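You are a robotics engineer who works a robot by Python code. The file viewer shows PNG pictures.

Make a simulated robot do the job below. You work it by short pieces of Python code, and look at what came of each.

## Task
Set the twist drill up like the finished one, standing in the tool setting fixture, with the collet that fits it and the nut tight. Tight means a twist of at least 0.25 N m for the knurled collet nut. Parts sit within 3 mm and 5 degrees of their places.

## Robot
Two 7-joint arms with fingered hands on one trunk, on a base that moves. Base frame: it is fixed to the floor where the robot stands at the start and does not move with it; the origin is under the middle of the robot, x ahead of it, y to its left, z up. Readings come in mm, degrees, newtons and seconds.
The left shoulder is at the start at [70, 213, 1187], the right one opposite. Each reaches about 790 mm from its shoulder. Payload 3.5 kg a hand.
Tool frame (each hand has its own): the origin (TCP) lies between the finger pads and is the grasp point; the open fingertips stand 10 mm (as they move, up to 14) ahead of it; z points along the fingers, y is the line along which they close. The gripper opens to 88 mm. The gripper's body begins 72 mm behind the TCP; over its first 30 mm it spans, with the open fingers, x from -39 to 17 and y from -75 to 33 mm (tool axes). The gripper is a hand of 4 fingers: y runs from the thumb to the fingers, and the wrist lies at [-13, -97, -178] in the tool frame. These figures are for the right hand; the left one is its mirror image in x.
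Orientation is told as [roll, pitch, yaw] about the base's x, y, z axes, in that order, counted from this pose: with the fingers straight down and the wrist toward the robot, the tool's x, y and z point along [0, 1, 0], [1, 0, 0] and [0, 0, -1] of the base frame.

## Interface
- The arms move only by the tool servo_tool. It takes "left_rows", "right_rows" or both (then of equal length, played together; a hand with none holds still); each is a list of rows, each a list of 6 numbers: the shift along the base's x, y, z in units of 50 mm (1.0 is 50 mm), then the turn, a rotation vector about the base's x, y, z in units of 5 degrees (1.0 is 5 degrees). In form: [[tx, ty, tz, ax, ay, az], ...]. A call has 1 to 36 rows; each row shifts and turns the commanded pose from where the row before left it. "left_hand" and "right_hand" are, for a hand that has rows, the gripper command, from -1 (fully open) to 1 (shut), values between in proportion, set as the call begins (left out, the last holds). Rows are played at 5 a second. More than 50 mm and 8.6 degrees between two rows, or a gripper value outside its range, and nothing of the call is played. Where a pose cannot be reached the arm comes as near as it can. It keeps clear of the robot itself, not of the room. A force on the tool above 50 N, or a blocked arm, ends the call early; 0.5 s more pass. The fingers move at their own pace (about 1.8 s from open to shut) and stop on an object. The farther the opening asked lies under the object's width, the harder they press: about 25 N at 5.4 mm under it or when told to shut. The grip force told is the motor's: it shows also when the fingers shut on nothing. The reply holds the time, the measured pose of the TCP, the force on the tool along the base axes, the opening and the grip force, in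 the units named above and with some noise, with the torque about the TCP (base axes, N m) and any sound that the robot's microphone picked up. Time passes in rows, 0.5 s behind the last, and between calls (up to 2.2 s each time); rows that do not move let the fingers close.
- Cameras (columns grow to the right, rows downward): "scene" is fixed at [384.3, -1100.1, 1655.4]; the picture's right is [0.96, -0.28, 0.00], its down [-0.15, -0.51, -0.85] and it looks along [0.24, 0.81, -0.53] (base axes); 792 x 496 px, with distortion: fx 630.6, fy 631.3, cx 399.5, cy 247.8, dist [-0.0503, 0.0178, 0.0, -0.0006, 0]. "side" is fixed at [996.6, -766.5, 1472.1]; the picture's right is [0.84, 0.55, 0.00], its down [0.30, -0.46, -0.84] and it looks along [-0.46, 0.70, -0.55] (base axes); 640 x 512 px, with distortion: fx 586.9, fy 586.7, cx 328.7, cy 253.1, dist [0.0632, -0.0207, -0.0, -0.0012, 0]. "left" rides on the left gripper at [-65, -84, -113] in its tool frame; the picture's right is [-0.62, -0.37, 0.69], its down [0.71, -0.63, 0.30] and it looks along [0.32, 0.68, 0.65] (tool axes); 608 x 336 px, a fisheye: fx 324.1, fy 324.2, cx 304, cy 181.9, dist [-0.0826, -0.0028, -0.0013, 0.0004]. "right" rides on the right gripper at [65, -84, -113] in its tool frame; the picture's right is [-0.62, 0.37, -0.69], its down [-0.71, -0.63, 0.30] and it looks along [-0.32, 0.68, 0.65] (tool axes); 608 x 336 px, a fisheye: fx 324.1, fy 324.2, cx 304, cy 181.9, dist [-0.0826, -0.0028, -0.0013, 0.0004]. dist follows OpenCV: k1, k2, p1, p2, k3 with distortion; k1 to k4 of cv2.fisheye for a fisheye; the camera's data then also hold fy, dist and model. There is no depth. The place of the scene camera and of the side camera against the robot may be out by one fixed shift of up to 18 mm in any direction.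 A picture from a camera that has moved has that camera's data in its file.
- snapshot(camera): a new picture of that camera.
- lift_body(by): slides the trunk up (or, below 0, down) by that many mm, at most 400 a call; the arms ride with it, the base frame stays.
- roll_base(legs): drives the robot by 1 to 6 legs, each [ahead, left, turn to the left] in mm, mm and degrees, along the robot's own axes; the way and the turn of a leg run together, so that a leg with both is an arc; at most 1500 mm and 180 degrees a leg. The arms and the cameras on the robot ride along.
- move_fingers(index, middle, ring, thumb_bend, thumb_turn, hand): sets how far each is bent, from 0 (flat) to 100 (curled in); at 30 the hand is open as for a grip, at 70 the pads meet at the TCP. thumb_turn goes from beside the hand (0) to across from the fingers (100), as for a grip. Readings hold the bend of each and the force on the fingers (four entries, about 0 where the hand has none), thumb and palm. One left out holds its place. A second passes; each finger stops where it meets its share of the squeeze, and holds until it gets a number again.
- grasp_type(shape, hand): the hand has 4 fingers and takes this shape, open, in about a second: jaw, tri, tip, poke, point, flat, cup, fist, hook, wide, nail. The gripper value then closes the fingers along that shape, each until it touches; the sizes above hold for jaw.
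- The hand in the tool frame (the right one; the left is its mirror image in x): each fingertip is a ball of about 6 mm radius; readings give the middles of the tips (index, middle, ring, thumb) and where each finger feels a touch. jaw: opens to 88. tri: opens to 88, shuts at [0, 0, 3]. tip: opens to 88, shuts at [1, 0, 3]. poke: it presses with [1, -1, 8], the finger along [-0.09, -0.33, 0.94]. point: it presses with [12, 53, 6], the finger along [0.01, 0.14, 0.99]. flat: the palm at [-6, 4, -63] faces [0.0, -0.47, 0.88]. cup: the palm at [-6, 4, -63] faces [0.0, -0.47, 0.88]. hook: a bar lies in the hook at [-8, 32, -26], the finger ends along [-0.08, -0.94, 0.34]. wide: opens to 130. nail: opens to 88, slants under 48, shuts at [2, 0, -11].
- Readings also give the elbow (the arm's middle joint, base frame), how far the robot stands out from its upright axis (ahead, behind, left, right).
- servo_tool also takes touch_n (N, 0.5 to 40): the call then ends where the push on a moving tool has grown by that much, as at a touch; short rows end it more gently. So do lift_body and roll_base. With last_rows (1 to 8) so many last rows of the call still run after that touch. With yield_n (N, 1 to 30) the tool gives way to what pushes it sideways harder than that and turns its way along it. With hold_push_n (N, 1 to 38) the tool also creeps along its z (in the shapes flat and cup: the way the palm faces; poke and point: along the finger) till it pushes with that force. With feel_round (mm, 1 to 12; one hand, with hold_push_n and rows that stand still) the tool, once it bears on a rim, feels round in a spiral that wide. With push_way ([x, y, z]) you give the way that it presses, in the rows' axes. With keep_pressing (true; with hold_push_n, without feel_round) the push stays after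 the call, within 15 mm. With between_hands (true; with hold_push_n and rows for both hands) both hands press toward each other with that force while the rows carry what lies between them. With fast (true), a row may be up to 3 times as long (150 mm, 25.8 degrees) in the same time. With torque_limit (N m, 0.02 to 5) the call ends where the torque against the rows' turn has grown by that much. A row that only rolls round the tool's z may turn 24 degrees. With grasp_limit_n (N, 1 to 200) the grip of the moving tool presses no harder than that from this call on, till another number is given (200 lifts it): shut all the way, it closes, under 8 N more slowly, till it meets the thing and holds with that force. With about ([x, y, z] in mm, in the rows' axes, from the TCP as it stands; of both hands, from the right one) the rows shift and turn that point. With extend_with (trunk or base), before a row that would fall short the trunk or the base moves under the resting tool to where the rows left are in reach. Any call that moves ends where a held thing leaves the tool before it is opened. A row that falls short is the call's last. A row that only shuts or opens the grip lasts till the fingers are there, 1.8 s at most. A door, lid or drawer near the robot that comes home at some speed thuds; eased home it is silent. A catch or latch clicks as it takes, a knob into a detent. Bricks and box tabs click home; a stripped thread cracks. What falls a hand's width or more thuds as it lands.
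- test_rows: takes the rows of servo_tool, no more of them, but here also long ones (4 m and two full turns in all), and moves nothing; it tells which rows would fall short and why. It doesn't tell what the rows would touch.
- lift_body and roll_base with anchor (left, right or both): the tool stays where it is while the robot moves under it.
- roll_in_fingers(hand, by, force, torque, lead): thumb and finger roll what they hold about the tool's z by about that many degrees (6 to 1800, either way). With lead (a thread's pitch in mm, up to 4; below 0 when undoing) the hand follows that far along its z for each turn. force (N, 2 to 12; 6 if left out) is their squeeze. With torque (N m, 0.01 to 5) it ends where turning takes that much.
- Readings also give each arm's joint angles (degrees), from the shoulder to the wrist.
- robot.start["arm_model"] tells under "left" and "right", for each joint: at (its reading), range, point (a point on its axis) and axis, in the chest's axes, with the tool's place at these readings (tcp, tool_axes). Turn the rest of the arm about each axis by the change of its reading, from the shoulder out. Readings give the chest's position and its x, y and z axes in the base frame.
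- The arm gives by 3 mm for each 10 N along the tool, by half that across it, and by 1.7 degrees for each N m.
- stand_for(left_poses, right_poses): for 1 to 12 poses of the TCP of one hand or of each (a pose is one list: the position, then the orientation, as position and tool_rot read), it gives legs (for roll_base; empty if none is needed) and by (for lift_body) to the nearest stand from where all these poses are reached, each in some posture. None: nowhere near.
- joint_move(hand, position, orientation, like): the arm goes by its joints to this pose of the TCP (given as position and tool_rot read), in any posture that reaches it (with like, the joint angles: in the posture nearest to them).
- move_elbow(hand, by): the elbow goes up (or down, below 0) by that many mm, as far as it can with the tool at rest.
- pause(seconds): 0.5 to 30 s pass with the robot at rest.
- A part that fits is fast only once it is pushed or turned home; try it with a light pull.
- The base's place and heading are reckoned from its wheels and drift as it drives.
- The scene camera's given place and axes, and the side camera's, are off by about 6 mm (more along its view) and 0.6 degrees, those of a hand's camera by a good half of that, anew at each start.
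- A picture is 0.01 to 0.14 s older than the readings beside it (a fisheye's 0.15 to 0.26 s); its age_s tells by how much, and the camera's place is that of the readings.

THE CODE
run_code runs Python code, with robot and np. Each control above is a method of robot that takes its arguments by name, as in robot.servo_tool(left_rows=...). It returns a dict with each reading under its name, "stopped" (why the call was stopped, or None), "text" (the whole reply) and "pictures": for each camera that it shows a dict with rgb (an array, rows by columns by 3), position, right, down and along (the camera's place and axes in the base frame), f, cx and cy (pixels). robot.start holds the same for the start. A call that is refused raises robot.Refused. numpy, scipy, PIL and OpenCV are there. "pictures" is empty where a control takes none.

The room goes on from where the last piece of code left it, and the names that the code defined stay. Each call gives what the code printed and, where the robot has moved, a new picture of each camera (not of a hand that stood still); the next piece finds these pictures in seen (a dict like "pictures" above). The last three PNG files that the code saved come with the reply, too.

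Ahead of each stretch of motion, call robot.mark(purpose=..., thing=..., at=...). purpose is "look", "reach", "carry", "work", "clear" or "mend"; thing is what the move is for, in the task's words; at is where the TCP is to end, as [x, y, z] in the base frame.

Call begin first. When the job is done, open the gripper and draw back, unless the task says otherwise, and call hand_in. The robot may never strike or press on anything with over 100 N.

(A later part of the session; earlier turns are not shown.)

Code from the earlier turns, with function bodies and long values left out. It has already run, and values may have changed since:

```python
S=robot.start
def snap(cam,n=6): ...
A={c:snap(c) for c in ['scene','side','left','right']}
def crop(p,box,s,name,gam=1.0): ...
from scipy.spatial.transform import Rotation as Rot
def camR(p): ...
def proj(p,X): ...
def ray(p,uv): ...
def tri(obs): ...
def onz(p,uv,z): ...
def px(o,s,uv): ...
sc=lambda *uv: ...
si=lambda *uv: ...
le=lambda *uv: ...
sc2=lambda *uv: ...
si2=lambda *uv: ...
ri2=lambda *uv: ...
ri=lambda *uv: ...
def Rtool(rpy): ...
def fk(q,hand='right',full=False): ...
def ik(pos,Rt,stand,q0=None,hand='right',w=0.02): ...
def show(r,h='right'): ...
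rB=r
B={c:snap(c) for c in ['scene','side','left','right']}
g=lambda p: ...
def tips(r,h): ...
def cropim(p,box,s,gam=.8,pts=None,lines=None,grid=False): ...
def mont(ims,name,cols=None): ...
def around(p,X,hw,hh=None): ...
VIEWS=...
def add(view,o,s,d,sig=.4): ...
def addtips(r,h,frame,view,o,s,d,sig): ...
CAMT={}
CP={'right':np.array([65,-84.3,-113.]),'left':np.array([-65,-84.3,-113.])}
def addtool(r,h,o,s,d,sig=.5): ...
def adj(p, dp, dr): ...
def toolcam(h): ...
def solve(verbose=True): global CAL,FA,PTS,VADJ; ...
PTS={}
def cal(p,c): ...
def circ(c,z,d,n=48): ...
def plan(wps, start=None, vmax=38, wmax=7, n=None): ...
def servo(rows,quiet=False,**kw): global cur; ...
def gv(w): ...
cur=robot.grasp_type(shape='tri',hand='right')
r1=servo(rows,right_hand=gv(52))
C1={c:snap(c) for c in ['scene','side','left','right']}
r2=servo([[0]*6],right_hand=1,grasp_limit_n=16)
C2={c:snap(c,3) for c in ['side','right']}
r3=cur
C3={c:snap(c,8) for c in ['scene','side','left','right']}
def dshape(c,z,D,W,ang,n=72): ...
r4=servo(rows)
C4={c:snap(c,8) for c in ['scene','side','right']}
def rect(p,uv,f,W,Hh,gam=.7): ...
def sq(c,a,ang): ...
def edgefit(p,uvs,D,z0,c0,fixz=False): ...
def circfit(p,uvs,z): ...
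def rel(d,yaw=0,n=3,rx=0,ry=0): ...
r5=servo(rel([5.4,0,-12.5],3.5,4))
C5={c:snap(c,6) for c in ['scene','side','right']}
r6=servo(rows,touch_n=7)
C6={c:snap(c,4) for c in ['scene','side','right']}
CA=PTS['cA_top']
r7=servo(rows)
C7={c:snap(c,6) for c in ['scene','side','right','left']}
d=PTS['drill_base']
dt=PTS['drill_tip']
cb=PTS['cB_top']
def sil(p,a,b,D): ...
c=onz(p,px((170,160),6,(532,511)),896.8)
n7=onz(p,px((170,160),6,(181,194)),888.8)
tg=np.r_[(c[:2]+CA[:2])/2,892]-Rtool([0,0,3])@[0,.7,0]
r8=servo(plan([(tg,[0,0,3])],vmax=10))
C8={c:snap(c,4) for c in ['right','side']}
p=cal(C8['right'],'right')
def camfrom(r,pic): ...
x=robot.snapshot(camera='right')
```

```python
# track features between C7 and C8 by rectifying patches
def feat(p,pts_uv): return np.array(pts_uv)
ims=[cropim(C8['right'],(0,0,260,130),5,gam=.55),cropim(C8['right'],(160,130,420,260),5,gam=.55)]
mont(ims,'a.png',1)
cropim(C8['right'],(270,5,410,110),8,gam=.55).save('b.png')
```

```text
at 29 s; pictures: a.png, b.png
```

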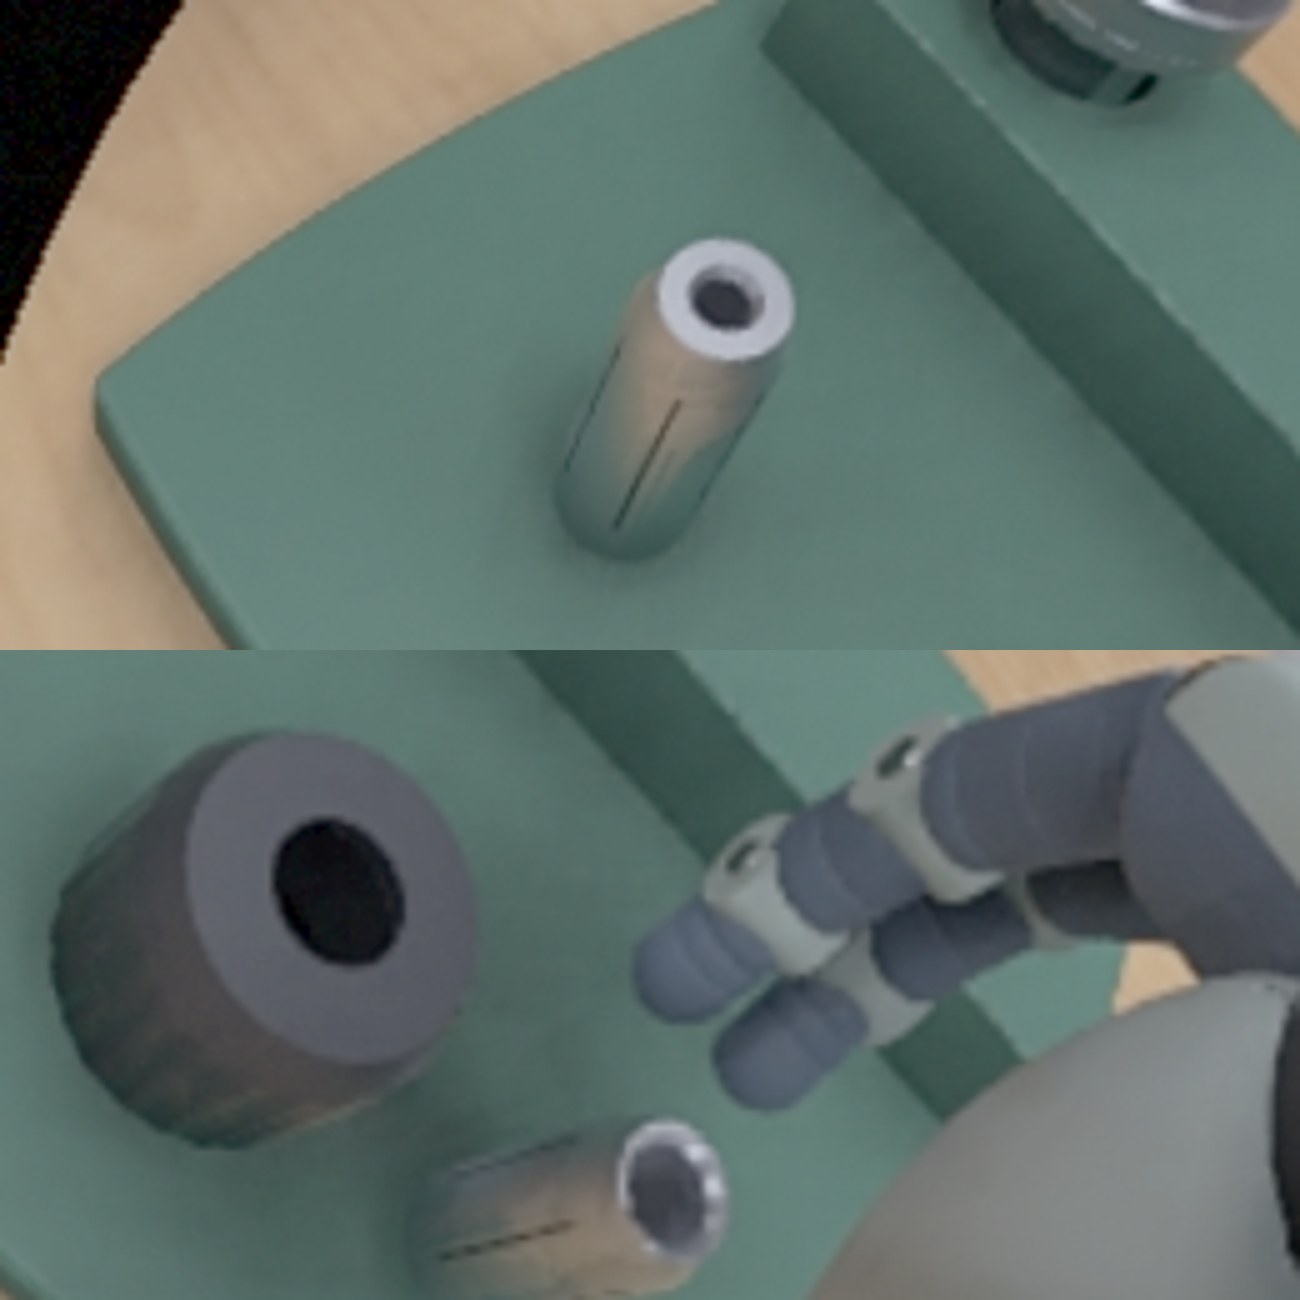

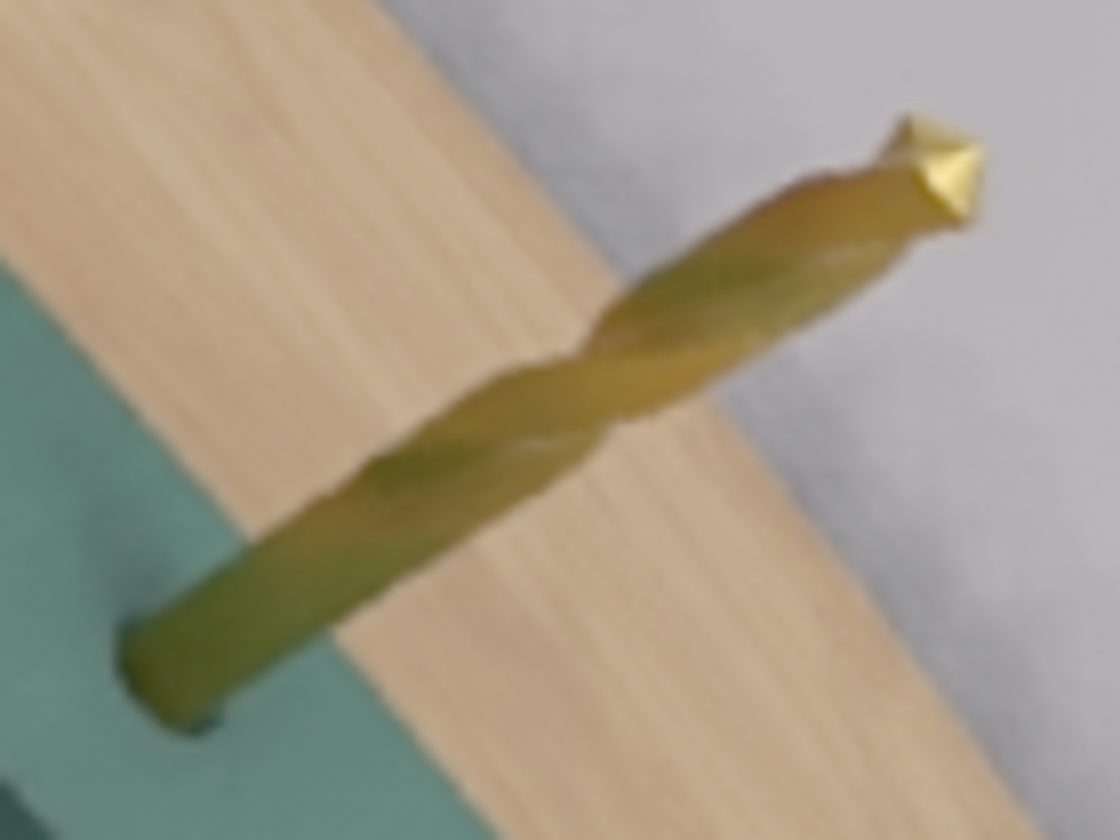

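```python
prs=[(S,A),(rB,B),(r1,C1),(r2,C2),(r3,C3),(r4,C4),(r5,C5),(r6,C6),(r7,C7),(r8,C8)]
M=np.mean([camR(C['right'])@Rtool(r['right_tool_rot']) for r,C in prs],0); u,_,vt=np.linalg.svd(M); CAMT['right']=u@vt
cps=np.array([Rtool(r['right_tool_rot']).T@(C['right']['position']-r['right_position']) for r,C in prs]); print(cps.mean(0),cps.std(0)); CP['right']=np.median(cps,0)
for v,r,C in [('rA',S,A),('rB',rB,B),('r1',r1,C1),('r7',r7,C7),('r8',r8,C8),('r4',r4,C4)]: VIEWS[v]=(camfrom(r,C['right']),'right','A' if v=='rA' else 'B')
add('r7',(170,160),6,dict(cA_top=(532,511),nut_top=(181,194),B2=(1038,425)),.3)
add('r7',(245,30),9,dict(drill_tip=(984,140),drill_base=(172,688)),.4)
add('r7',(0,0),5,dict(cB_top=(640,449),T1=(103,500),B1=(746,76)),.4)
add('r8',(0,0),5,dict(cB_top=(727,300),T1=(99,380)),.4)
add('r8',(160,130),5,dict(nut_top=(338,893-650),cA_top=(673,1191-650)),.3)
add('r8',(270,5),8,dict(drill_tip=(984,146),drill_base=(168,680)),.4)
add('r4',(105,165),6,dict(F4=(215,150),F2=(1028,798),F1=(395,985)),.4)
addtool(r7,'right',(170,160),6,{0:(762,205),1:(862,312)},.6)
solve()
for v,r,C in [('r1',r1,C1),('r7',r7,C7),('r8',r8,C8),('r4',r4,C4)]:
    print(v,'vs reading',VADJ[v]['position']-cal(VIEWS[v][0],'right')['position'],'vs picture',VADJ[v]['position']-cal(C['right'],'right')['position'])
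def rc(r,pic): return cal(camfrom(r,pic),'right')
p=rc(r8,C8['right']); c=onz(p,px((160,130),5,(673,541)),PTS['cA_top'][2]); print(c,Rtool(r8['right_tool_rot']).T@(c-r8['right_position']))
```

```text
[  65.31  -84.83 -112.92] [0.59 0.83 1.09]
scene rms 0.25 []
scene tips rms 0.31
side rms 0.29 []
side tips rms 0.67
lA rms 0.43 [('fin_nut', array([1.3, 0.3]))]
rA rms 0.43 [('T2', array([ 0.9, -0.3]))]
lB rms 0.32 []
lB tips rms 0.29
rB rms 0.45 [('T1', array([-0.1, -1.6]))]
r1 rms 0.28 []
r7 rms 0.22 []
r8 rms 0.21 []
r4 rms 0.13 []
left tool [ 0.3  0.9 -1.5 -1.   0.7  0. ]
right tool [ 0.3  1.1 -0.5 -1.   0.1 -0.  -1.5 -0.7 -0.9 -0.   2.  -0.4  1.5  0.7  0.1 -0. ]
FA [-4.7  -1.76  0.24]
scene [ 7.91 -2.57 12.61 -0.26 -0.26 -0.6 ] +- [2.12 2.17 2.31 0.1  0.09 0.1 ]
side [ 5.98 -1.44  2.96 -0.54 -0.25 -0.09] +- [1.72 1.69 1.43 0.12 0.12 0.07]
left [-0.1  -1.24 -2.16  0.11  0.53  0.31] +- [0.65 0.58 1.13 0.15 0.16 0.11]
right [ 0.65 -1.81 -1.78 -0.34  0.08 -0.02] +- [0.42 0.4  0.5  0.11 0.12 0.09]
B1 [841.2 141.  881.3] +- [0.5 0.5 0.6]
B2 [859.9 -81.2 881.1] +- [0.5 0.4 0.5]
B3 [909.2 -76.2 881.4] +- [0.6 0.7 0.6]
B4 [890.2 145.3 881.5] +- [0.7 0.7 0.6]
F1 [ 653.4 -420.2  899.5] +- [0.6 0.7 0.7]
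F2 [ 662.2 -509.   899.4] +- [0.7 0.8 0.8]
F4 [ 742.  -411.1  899.5] +- [0.6 0.7 0.8]
F_hole [ 701.5 -459.4  899.6] +- [0.8 0.9 0.8]
G1 [ 637.1 -405.4  861.6] +- [0.9 0.9 1.1]
T1 [734.2 144.7 858.3] +- [0.5 0.6 0.6]
T2 [ 754.5 -102.   858.1] +- [0.5 0.5 0.6]
T3 [922.9 -86.6 858.4] +- [0.7 0.7 0.6]
T4 [901.9 158.6 858.4] +- [0.8 0.8 0.6]
cA_top [783.4 -20.3 896.6] +- [0.4 0.3 0.5]
cB_top [782.4  89.6 896.5] +- [0.5 0.4 0.5]
drill_base [875.7  32.1 881.6] +- [0.6 0.4 0.6]
drill_tip [873.8  32.5 967.1] +- [0.5 0.4 0.4]
fin_nut [868.  111.8 944. ] +- [0.6 0.5 0.7]
fin_tip [ 866.8  112.5 1003.5] +- [0.7 0.5 0.7]
holder_top [881.4 -47.3 932.6] +- [0.5 0.4 0.6]
nut_top [783.3  21.3 888.4] +- [0.4 0.3 0.5]
r1 vs reading [0.14 0.43 0.16] vs picture [-0.34  0.32 -1.23]
r7 vs reading [-0.27  0.52 -0.16] vs picture [-0.56 -0.13  0.2 ]
r8 vs reading [-0.28 -0.54  0.51] vs picture [ 1.59 -0.99  2.6 ]
r4 vs reading [-1.52 -1.42  0.75] vs picture [-1.78 -0.99  0.45]
[783.21 -19.22 896.64] [ 0.6   0.05 -4.84]
at 29 s; pictures: none, as the robot has not moved
```

```python
r9=servo([[0]*6],right_hand=1,grasp_limit_n=7)
C9={c:snap(c,4) for c in ['right','side']}
p=rc(r9,C9['right']); CA=PTS['cA_top']
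cropim(p,(190,170,370,320),6,gam=.55,lines=[circ(CA,CA[2],15),circ(CA,CA[2],10),circ(CA,858,15)],pts=tips(r9,'right')).save('b.png')
```

```text
t 30.8 stopped: None
  position [783.1, -19.8, 891.7]
  tool_rot [0.3, -0.1, 3.2]
  force [0.7, -0.5, 0.6]
  ft_torque [-0.01, -0.05, -0.02]
  width 11.1
  grip_force 7.0
  shape tri
  bend [65.0, 65.0, 98.0, 65.0, 100.0]
  finger forces [3.8, 3.8, 0.1, 0.0, 7.1, 0.0]
  fingertips [[6.4, 11.0, 3.6], [-7.4, 12.1, 3.1], [-20.8, -5.6, -49.6], [-0.2, -12.6, 1.9]]
  joint angles [119.8, -12.2, 11.3, 87.9, 10.7, 5.6, 9.4]
 * left_mean force [0.14, -0.17, 0.09]
 * right_mean force [0.02, -0.05, 0.12]
 * right_touch [[5.1, 8.0, 3.0], [-4.9, 8.2, 3.4], None, [0.9, -8.2, 2.1]]
 * right joints allow a turn about the tool's z of [40.0, -100.0]
at 31 s; pictures: scene, right, side, b.png
```

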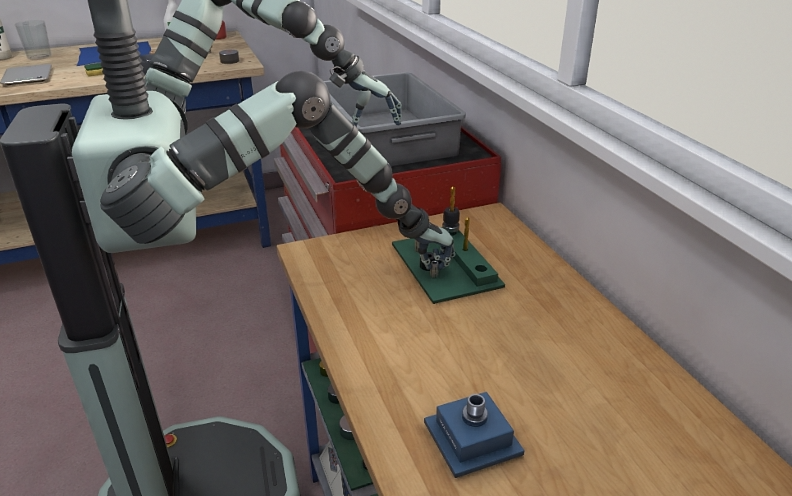

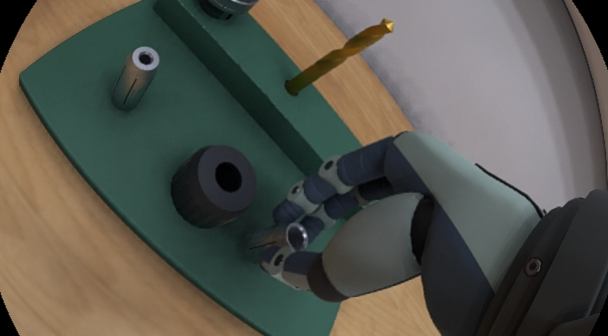

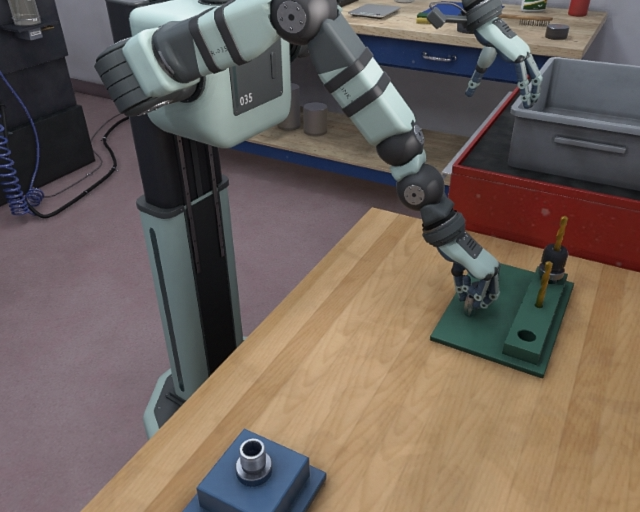

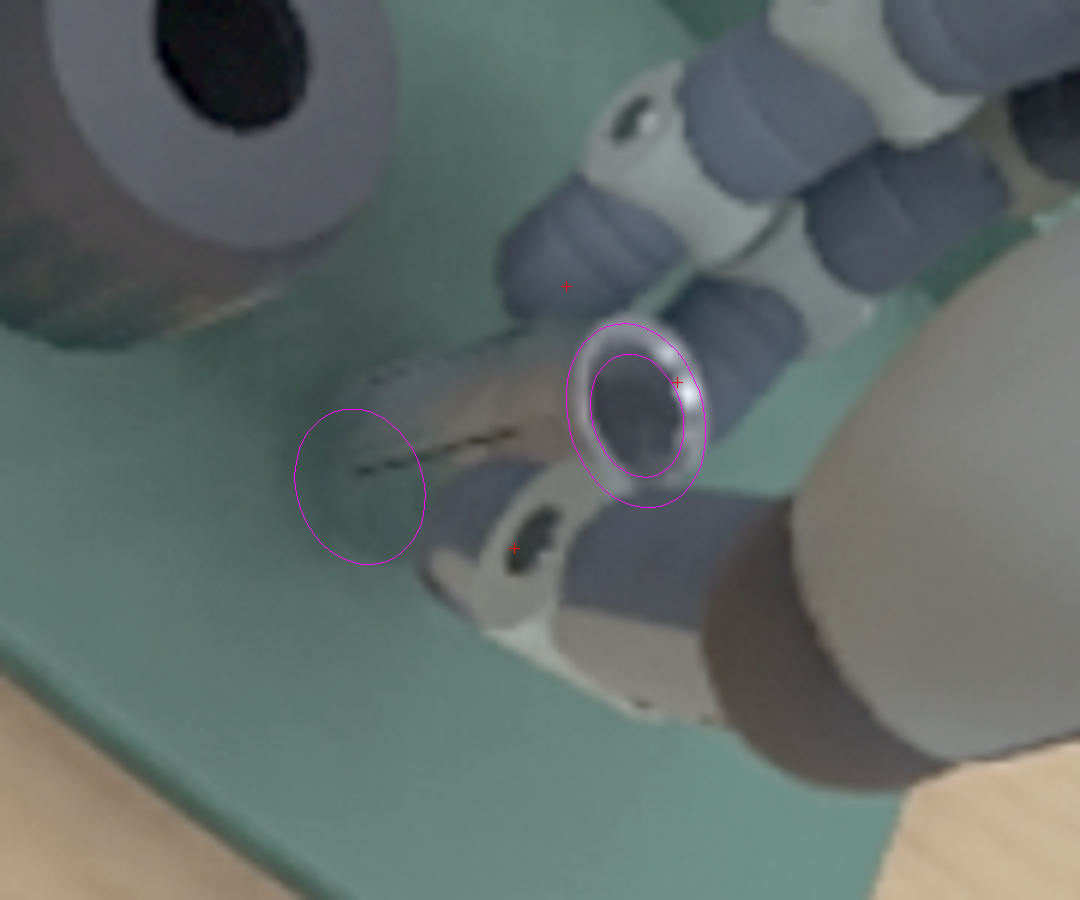

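```python
robot.mark(purpose='carry',thing='collet',at=[703,-459,950])
p0=np.array(cur['right_position'])
rows=plan([(p0+[0,-1,30],[0,0,3]),([775,-85,975],[0,0,1]),([710,-410,995],[0,0,-9]),([703,-459,982],[0,0,-10])])
t=robot.test_rows(right_rows=rows)['text']; print(len(rows),t)
assert 'every row' in t
r10=servo(rows)
C10={c:snap(c,8) for c in ['right','side','scene']}
p=rc(r10,C10['right'])
cropim(p,(190,190,330,300),8,gam=.55).save('b.png')
cropim(p,(60,130,330,336),4,gam=.55).save('a.png')
mont([cropim(cal(C10['scene'],'scene'),(454,375,499,420),14,gam=.55),cropim(cal(C10['side'],'side'),(226,412,276,462),13,gam=.55)],'c.png')
```

```text
19 every row is in reach
right fingertips at the last pose, as now bent (base frame): [[715.0, -453.0, 979.0], [713.0, -467.0, 979.0], [693.0, -478.0, 1032.0], [691.0, -456.0, 980.0]]
t 35.7 stopped: None
  position [702.8, -458.8, 981.7]
  tool_rot [-0.2, 0.0, -10.1]
  force [0.7, 0.1, 0.3]
  ft_torque [0.01, -0.02, -0.02]
  width 11.0
  grip_force 6.9
  shape tri
  bend [65.0, 65.0, 100.0, 65.0, 100.0]
  finger forces [3.8, 3.8, 0.1, 0.0, 6.8, 0.0]
  fingertips [[6.4, 11.0, 3.6], [-7.1, 11.3, 3.1], [-20.4, -4.4, -55.0], [-0.2, -12.6, 1.9]]
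  joint angles [142.0, 34.6, -27.0, 89.4, -13.1, -9.4, -28.3]
 * right_touch [[5.2, 7.6, 2.6], [-4.7, 8.0, 3.3], None, [1.2, -7.8, 1.9]]
 * right joints allow a turn about the tool's z of [140.0, -80.0]
at 36 s; pictures: scene, right, side, b.png, a.png, c.png
```

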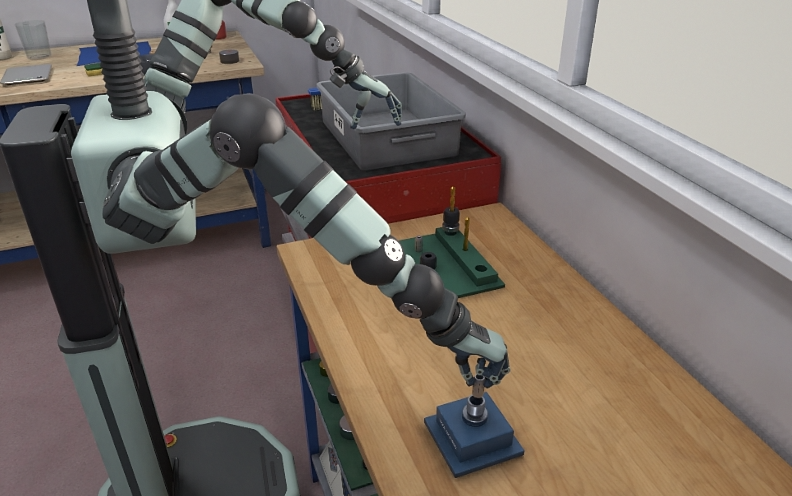

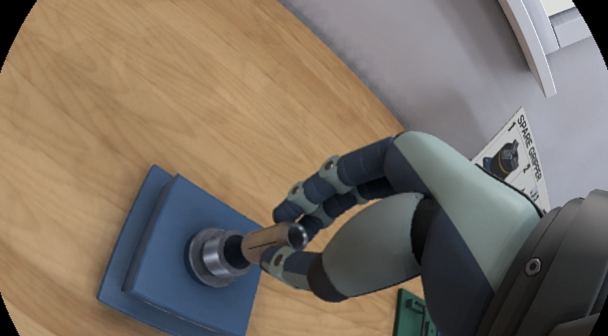

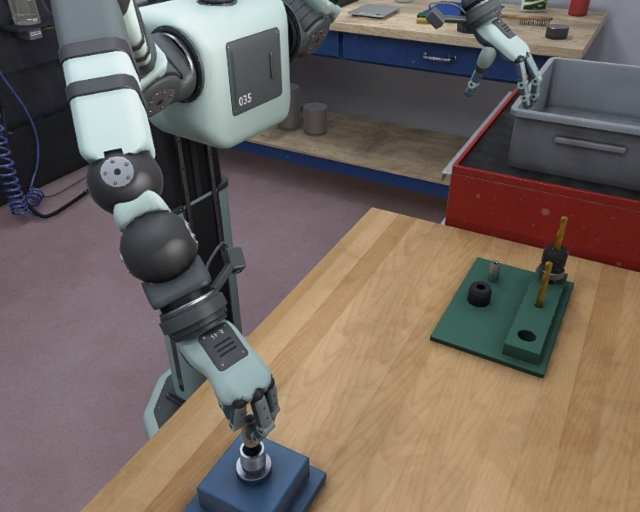

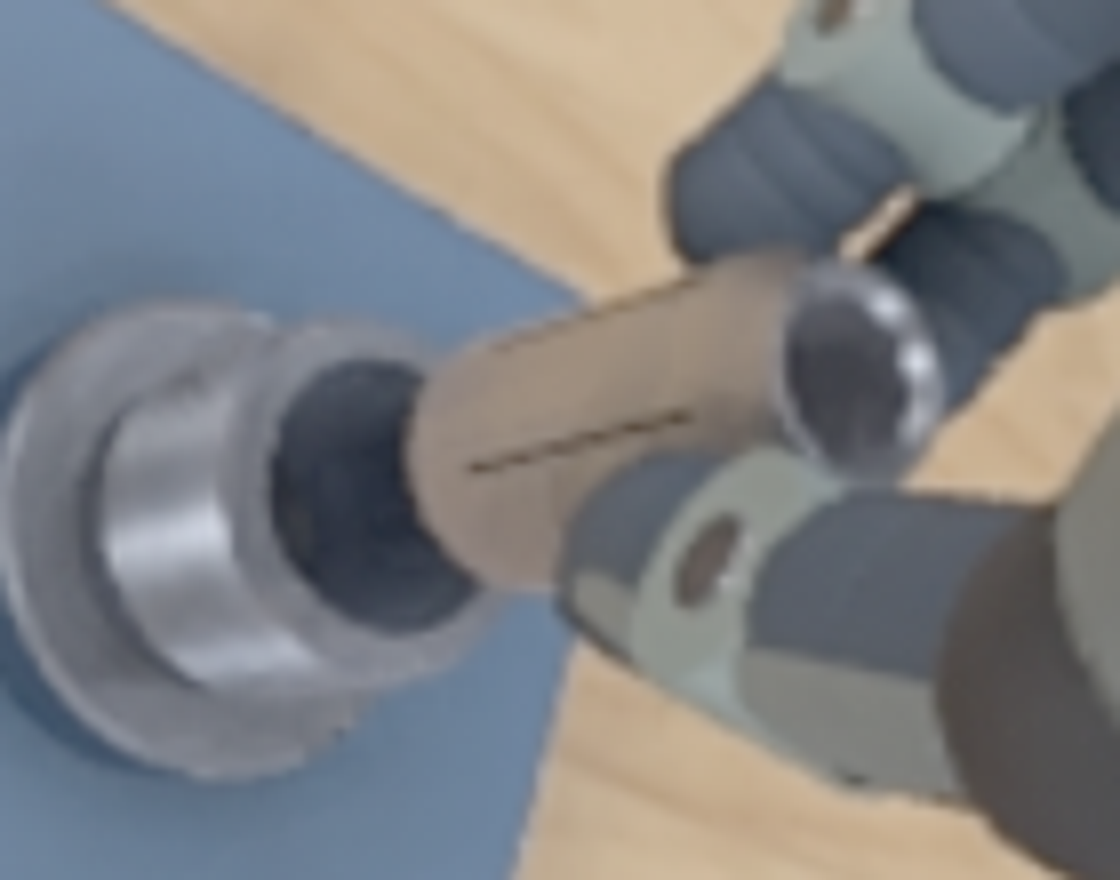

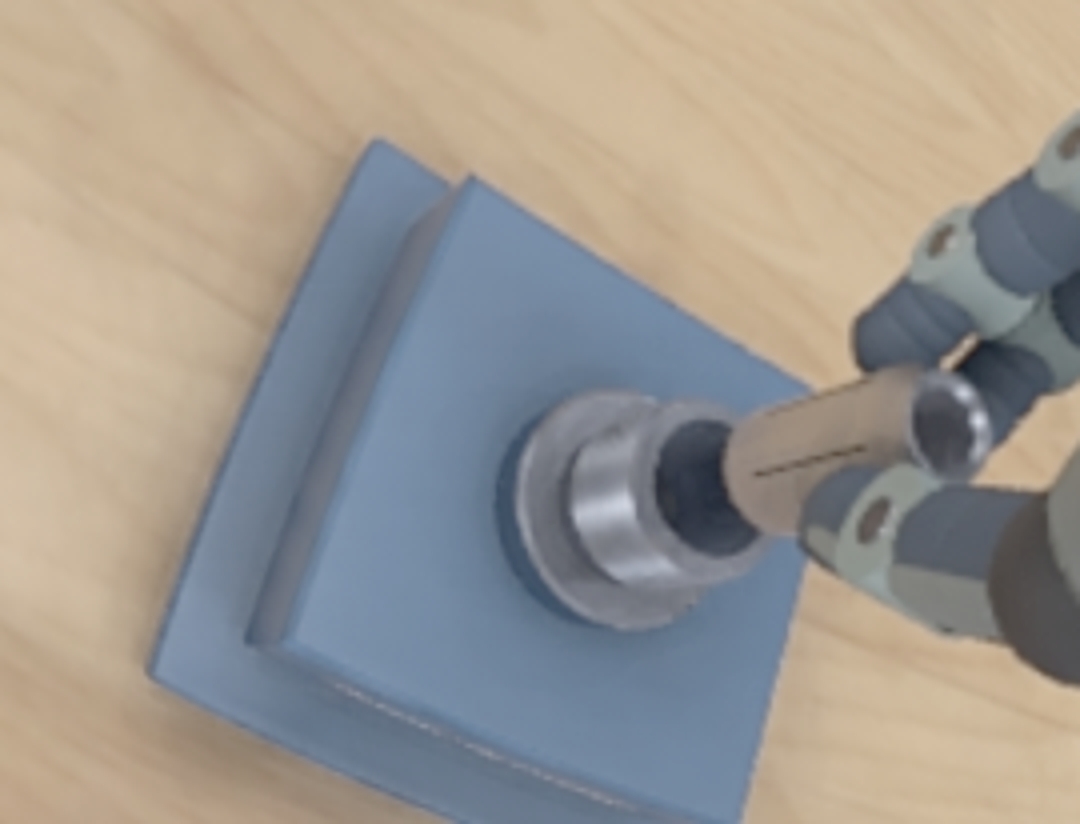

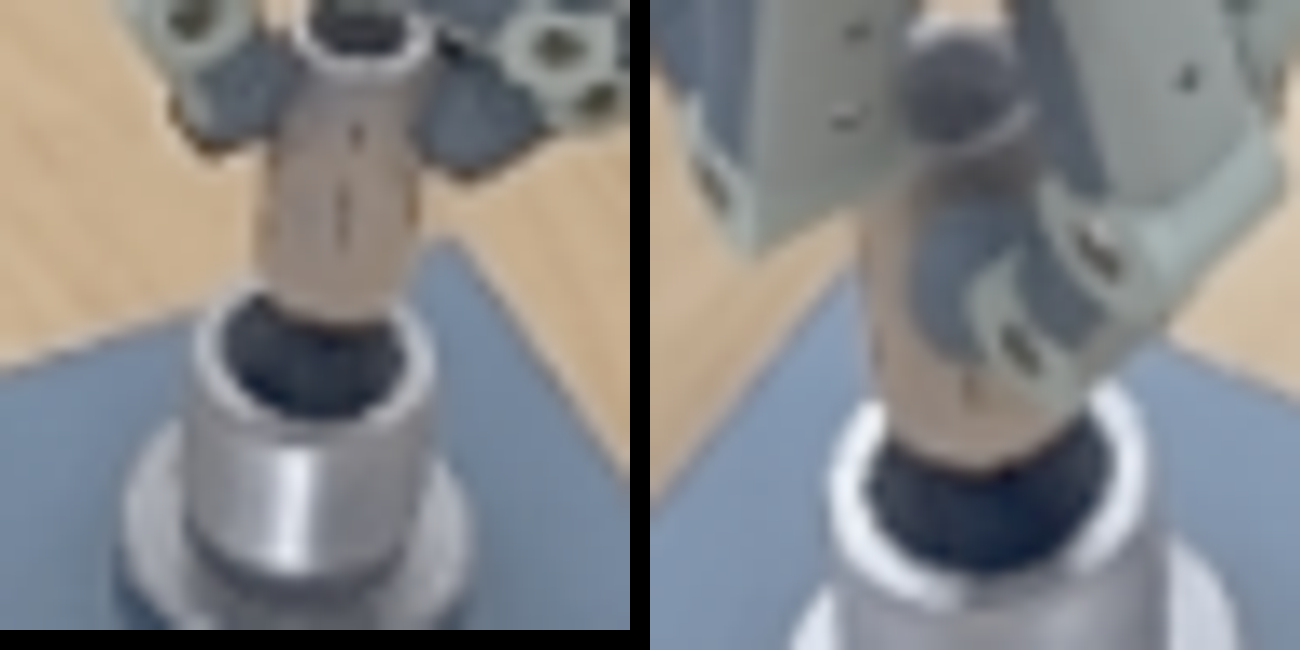

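```python
pr=rc(r10,C10['right']); pc=cal(C10['scene'],'scene'); ps=cal(C10['side'],'side')
HT,e=tri([(pc,px((444,380),10,(324,201))),(ps,px((221,430),10,(952-640,182)))]); print('holder top, fixed cams',HT,e)
hb=[px((190,190),8,u) for u in[(272,480),(290,400),(360,358),(410,370),(300,575),(390,632),(450,612),(475,590)]]
cbm=[px((190,190),8,u) for u in[(408,440),(420,385),(425,520),(470,570),(520,590)]]
for z in(937,938.5,940): print('hand holder',z,*circfit(pr,hb,z))
zb=r10['right_position'][2]-33.4
print('hand collet bottom',zb,*circfit(pr,cbm,zb),edgefit(pr,cbm,16,zb,(703,-459),True))
print('hand collet top',onz(pr,px((190,190),8,(857,372)),zb+38.3))
print('scene',circfit(pc,[px((454,375),14,u) for u in[(262,285),(290,312),(335,322),(385,312),(410,285)]],zb+.5), onz(pc,px((454,375),14,(313,350)),HT[2]),onz(pc,px((454,375),14,(362,22)),zb+38.8))
print('side',circfit(ps,[px((226,412),13,u) for u in[(232,425),(270,457),(325,470),(385,452),(430,410)]],zb+.5), onz(ps,px((226,412),13,(338,472)),HT[2]))
fo=np.array([px((60,130),4,u) for u in[(472,176),(290,648)]]); print([onz(pr,u,899) for u in fo],PTS['F4'],PTS['F1'])
```

```text
holder top, fixed cams [ 701.75 -459.61  939.57] [array([-0.1, -0.2]), array([-0.1,  0.3])]
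hand holder 937 [ 703.34 -458.29   20.42] [-0.3  0.2  0.2 -0.2 -0.   0.2 -0.1  0. ]
hand holder 938.5 [ 702.66 -457.54   20.22] [-0.3  0.2  0.2 -0.2 -0.   0.2 -0.1  0. ]
hand holder 940 [ 701.99 -456.78   20.03] [-0.3  0.2  0.2 -0.2 -0.   0.2 -0.1  0. ]
hand collet bottom 948.3000000000001 [ 706.22 -461.23   18.86] [-0.1  0.   0.1 -0.1  0. ] (array([ 704.73, -460.19,  948.3 ]), array([-0.1,  0.7, -0.3, -0.1,  0.7]))
hand collet top [ 704.56 -459.23  986.6 ]
scene (array([ 704.53, -456.67,   17.34]), array([-0.1,  0.2, -0.1, -0. ,  0. ])) [ 701.76 -459.74  939.57] [ 704.01 -458.79  987.1 ]
side (array([ 700.32, -457.77,   17.97]), array([ 0. , -0.1,  0.1, -0. , -0. ])) [ 701.47 -459.5   939.57]
[array([ 742.47, -409.8 ,  899.  ]), array([ 653.98, -419.57,  899.  ])] [ 742.04 -411.15  899.47] [ 653.41 -420.25  899.51]
at 36 s; pictures: none, as the robot has not moved
```

```python
rows=[[-.6/50,.5/50,-3/50,0,0,0],[-.5/50,.4/50,-4/50,0,0,0]]+[[0,0,-3/50,0,0,0]]*3+[[0,0,-4/50,0,0,0]]*3+[[0,0,-2.5/50,0,0,0]]*2
r11=servo(rows,touch_n=3.5)
C11={c:snap(c,4) for c in ['right','side','scene']}
cropim(C11['right'],(190,180,350,310),7,gam=.55).save('b.png')
mont([cropim(cal(C11['scene'],'scene'),(454,380,499,425),14,gam=.55),cropim(cal(C11['side'],'side'),(226,420,276,470),13,gam=.55)],'c.png')
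```

```text
t 38.0 stopped: None
  position [701.2, -457.9, 949.9]
  tool_rot [-0.2, 0.0, -10.1]
  force [1.6, -0.9, -0.1]
  ft_torque [-0.01, 0.01, 0.01]
  width 8.3
  grip_force 6.4
  shape tri
  bend [66.0, 65.0, 100.0, 67.0, 100.0]
  finger forces [3.5, 4.5, 0.0, 0.1, 6.4, 0.0]
  fingertips [[6.4, 11.0, 3.6], [-8.4, 10.8, 3.1], [-20.4, -4.4, -55.0], [-0.1, -12.3, 2.4]]
  joint angles [137.5, 36.3, -25.3, 89.2, -13.9, -5.5, -29.1]
 * right_touch [[5.5, 7.3, 2.9], [-5.8, 8.8, 3.4], None, [0.2, -7.7, 2.9]]
 * right joints allow a turn about the tool's z of [140.0, -80.0]
at 38 s; pictures: scene, right, side, b.png, c.png
```

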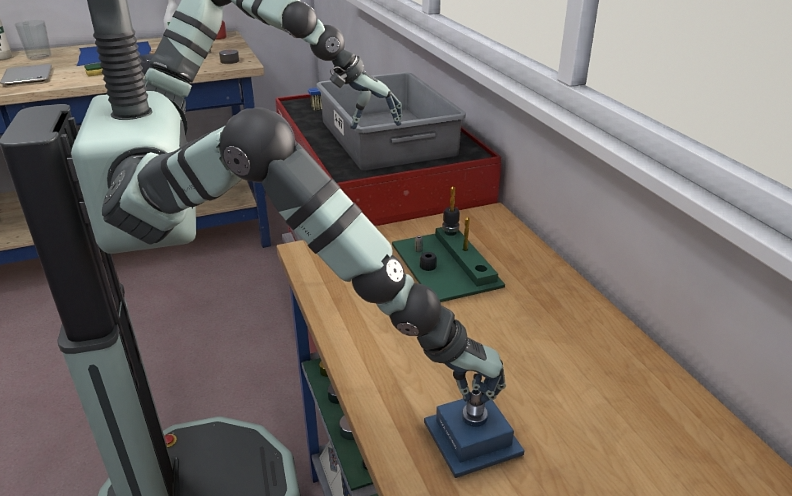

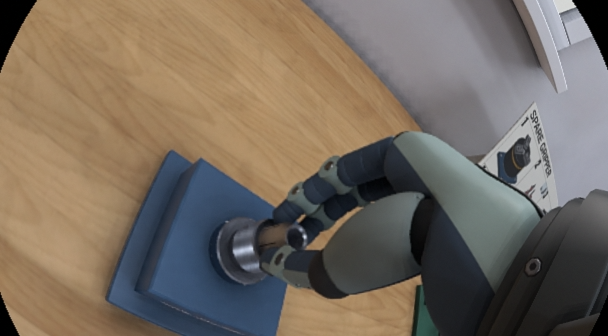

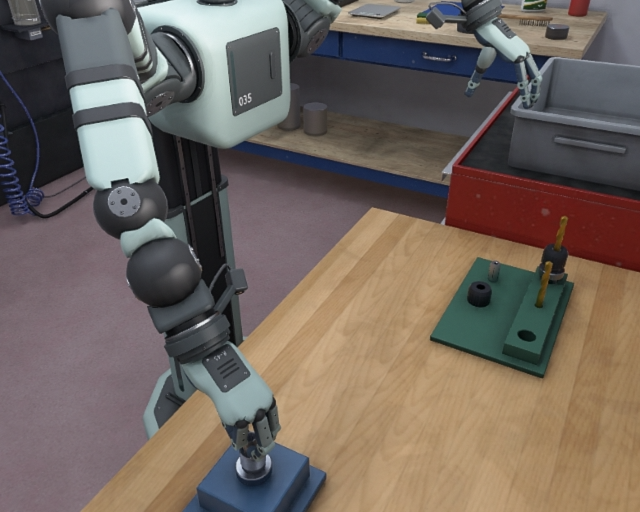

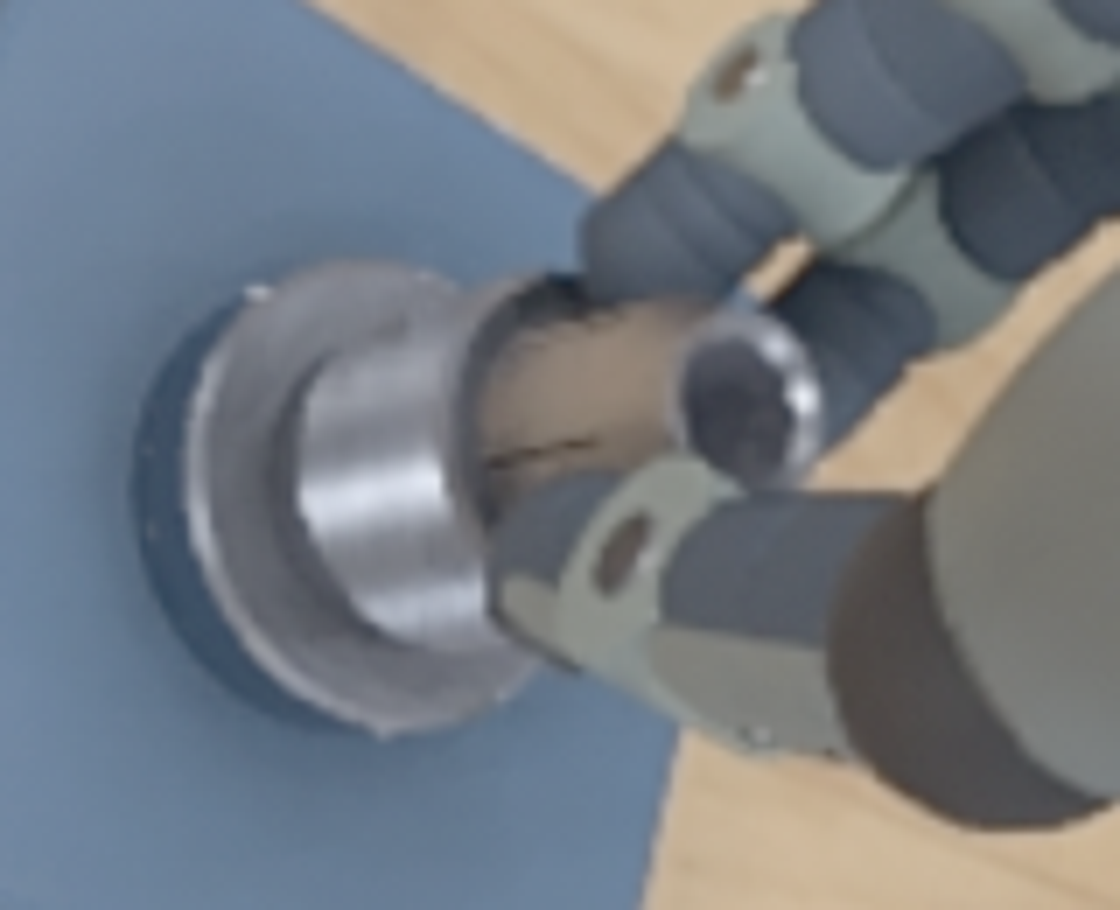

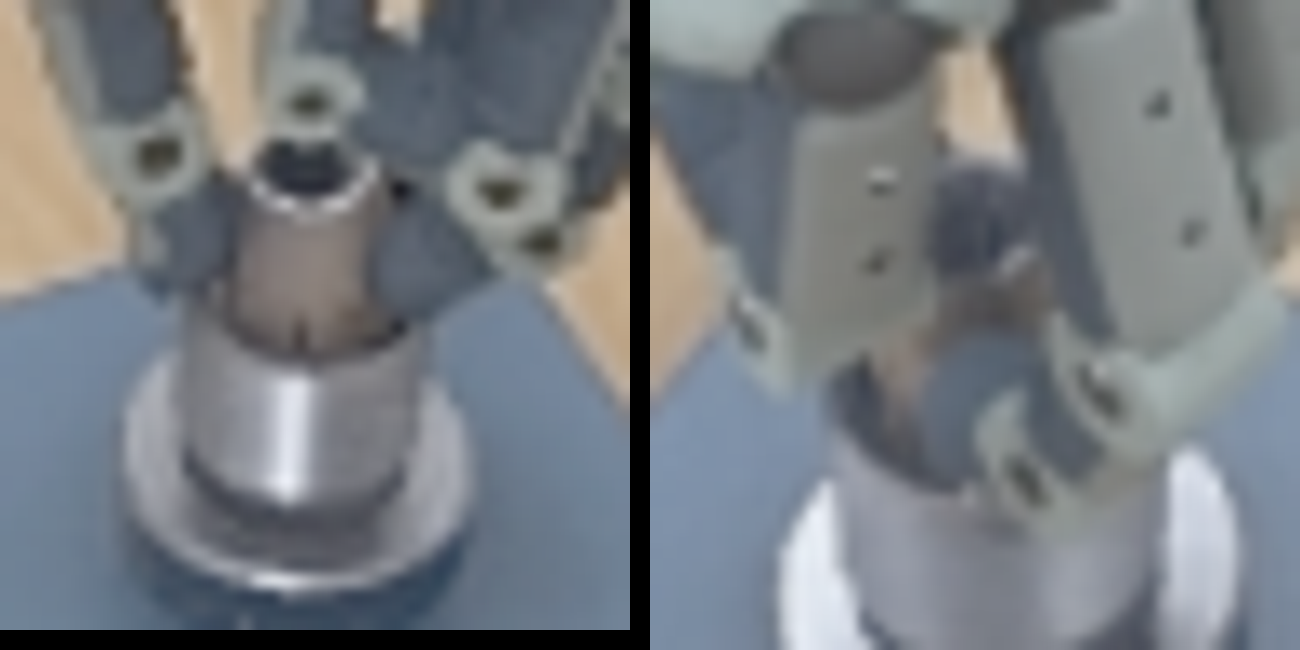

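```python
robot.mark(purpose='clear',thing='collet',at=[702,-457,980])
servo([[0,0,-1/50,0,0,0],[0]*6,[0]*6]+rel([0,2,30],0,4),right_hand=gv(34),grasp_limit_n=12)
r12=cur
C12={c:snap(c,6) for c in ['right','side','scene']}
cropim(C12['right'],(170,190,330,310),7,gam=.55).save('b.png')
mont([cropim(cal(C12['scene'],'scene'),(454,380,499,425),14,gam=.55),cropim(cal(C12['side'],'side'),(226,420,276,470),13,gam=.55)],'c.png')
```

```text
t 39.8 stopped: None
  position [702.9, -457.2, 977.5]
  tool_rot [-0.2, 0.0, -10.1]
  force [0.3, -0.6, 0.2]
  ft_torque [-0.03, -0.03, 0.01]
  width 33.9
  grip_force 0.1
  shape tri
  bend [54.0, 54.0, 95.0, 55.0, 100.0]
  finger forces [0.0, 0.1, 0.0, 0.0, 0.0, 0.0]
  fingertips [[7.3, 22.7, 2.3], [-8.1, 24.2, 3.6], [-20.5, -5.8, -46.9], [-1.3, -24.3, 2.7]]
  joint angles [141.6, 34.5, -26.9, 90.0, -13.2, -8.4, -28.3]
 * right joints allow a turn about the tool's z of [140.0, -80.0]
at 40 s; pictures: scene, right, side, b.png, c.png
```

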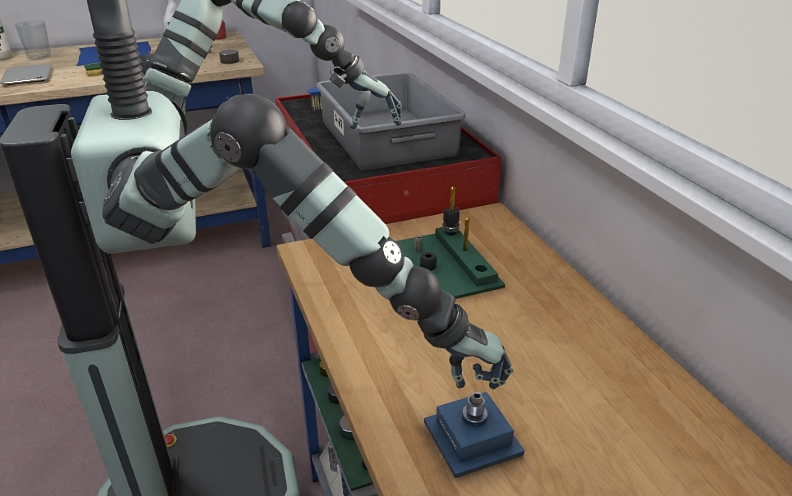

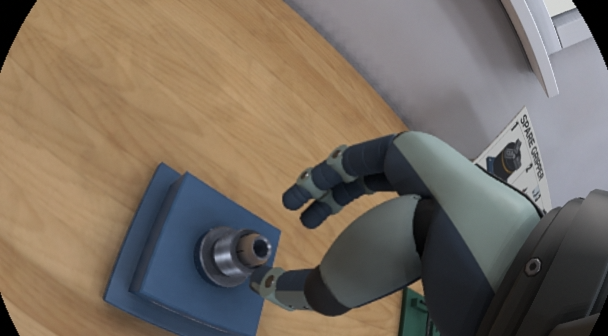

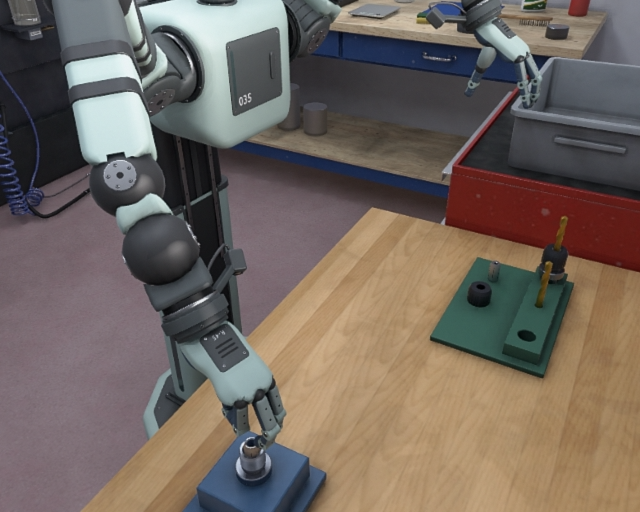

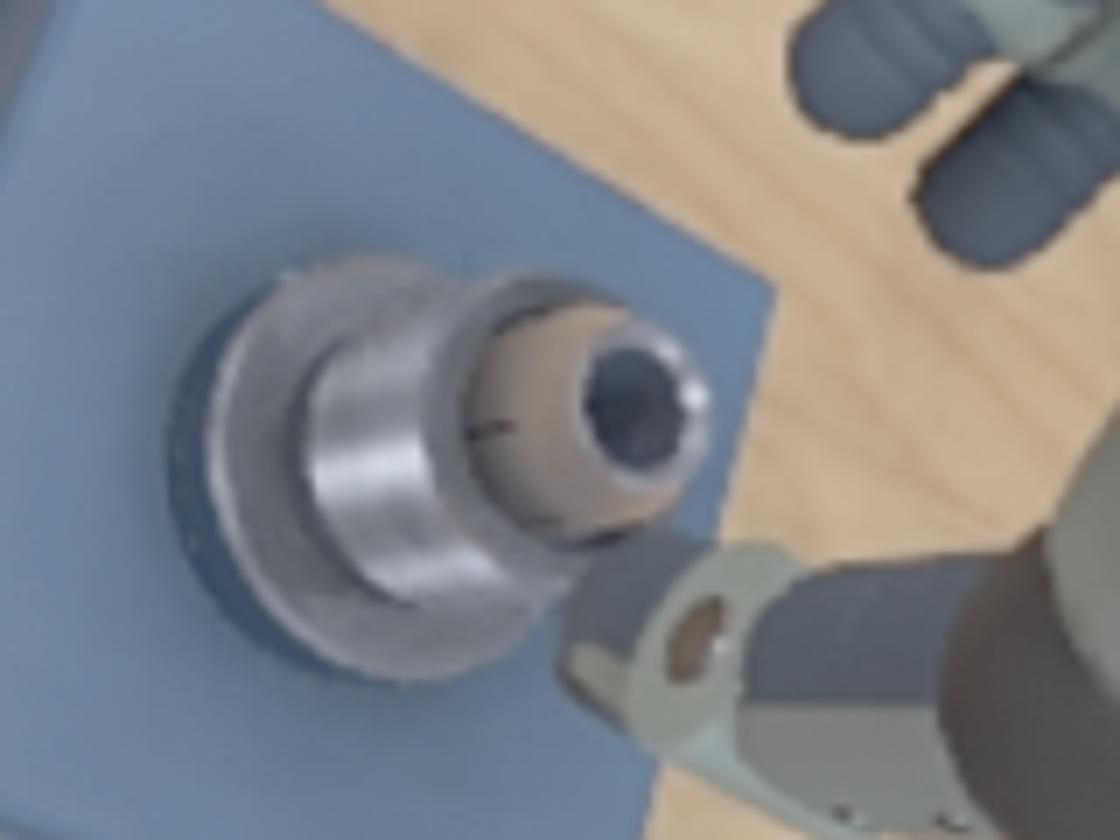

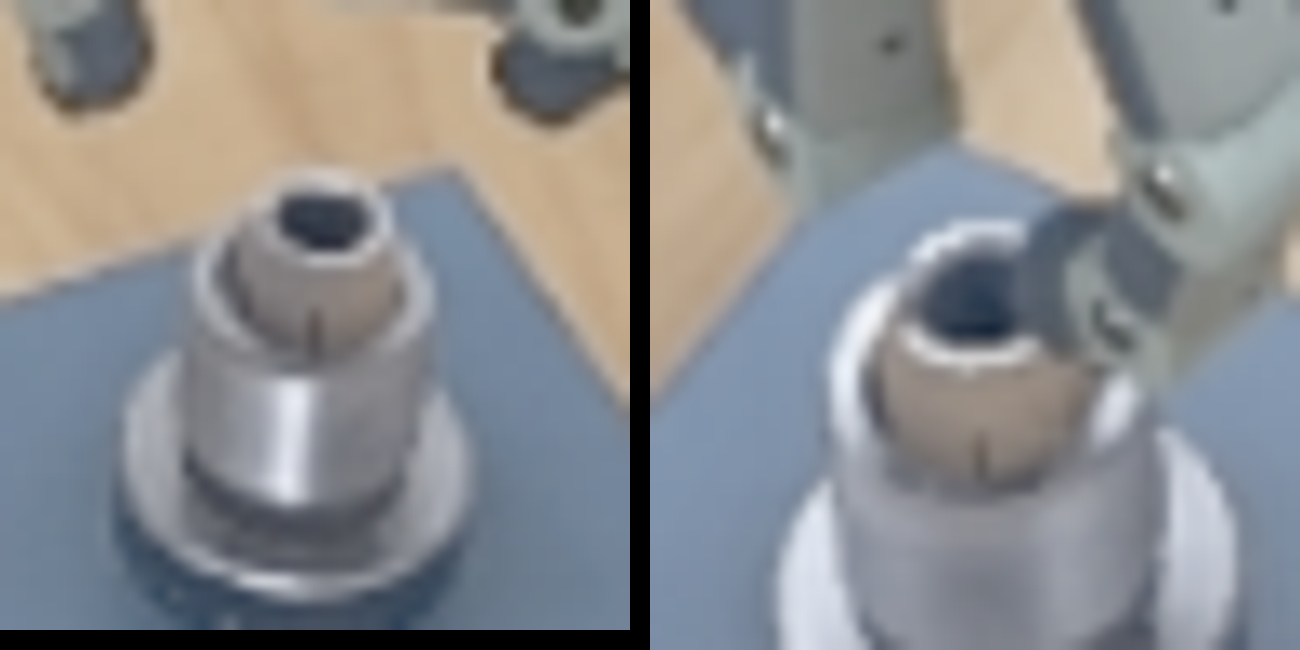

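```python
pr=rc(r12,C12['right']); pc=cal(C12['scene'],'scene'); ps=cal(C12['side'],'side')
CT,e=tri([(pc,px((454,380),14,(325,220))),(ps,px((226,420),13,(327,293)))]); print('collet top',CT,e,CT-HT)
print(tri([(pc,px((454,380),14,(325,220))),(ps,px((226,420),13,(327,293))),(pr,px((170,190),7,(643,406)))]))
print([onz(pr,px((170,190),7,(643,406)),z) for z in (949,950,951)], onz(pr,px((170,190),7,(776,285)),899))
print('finished: nut top - holder top',PTS['fin_nut'][2]-PTS['holder_top'][2],'tip - holder top',PTS['fin_tip'][2]-PTS['holder_top'][2])
p=rc(r3,C3['right']); f=PTS['fin_nut']
cropim(p,(55,0,145,95),11,gam=.5).save('a.png')
p=rc(r1,C1['right'])
cropim(p,(50,5,130,110),10,gam=.5,lines=[circ(f,944,32),circ(f,944,14),circ(f,936,36),circ(f,913.5,36),circ(f,905,39)]).save('b.png')
```

```text
collet top [ 701.9  -460.45  949.82] [array([-0.1, -0.2]), array([-0.1,  0.3])] [ 0.15 -0.84 10.25]
(array([ 703.08, -460.55,  950.76]), [array([ 0.7, -0.8]), array([0.6, 0.3]), array([-0.9,  3.6])])
[array([ 706.21, -461.34,  949.  ]), array([ 705.69, -460.75,  950.  ]), array([ 705.17, -460.16,  951.  ])] [ 755.23 -501.95  899.  ]
finished: nut top - holder top 11.393727072820866 tip - holder top 70.90727510003649
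at 40 s; pictures: a.png, b.png
```

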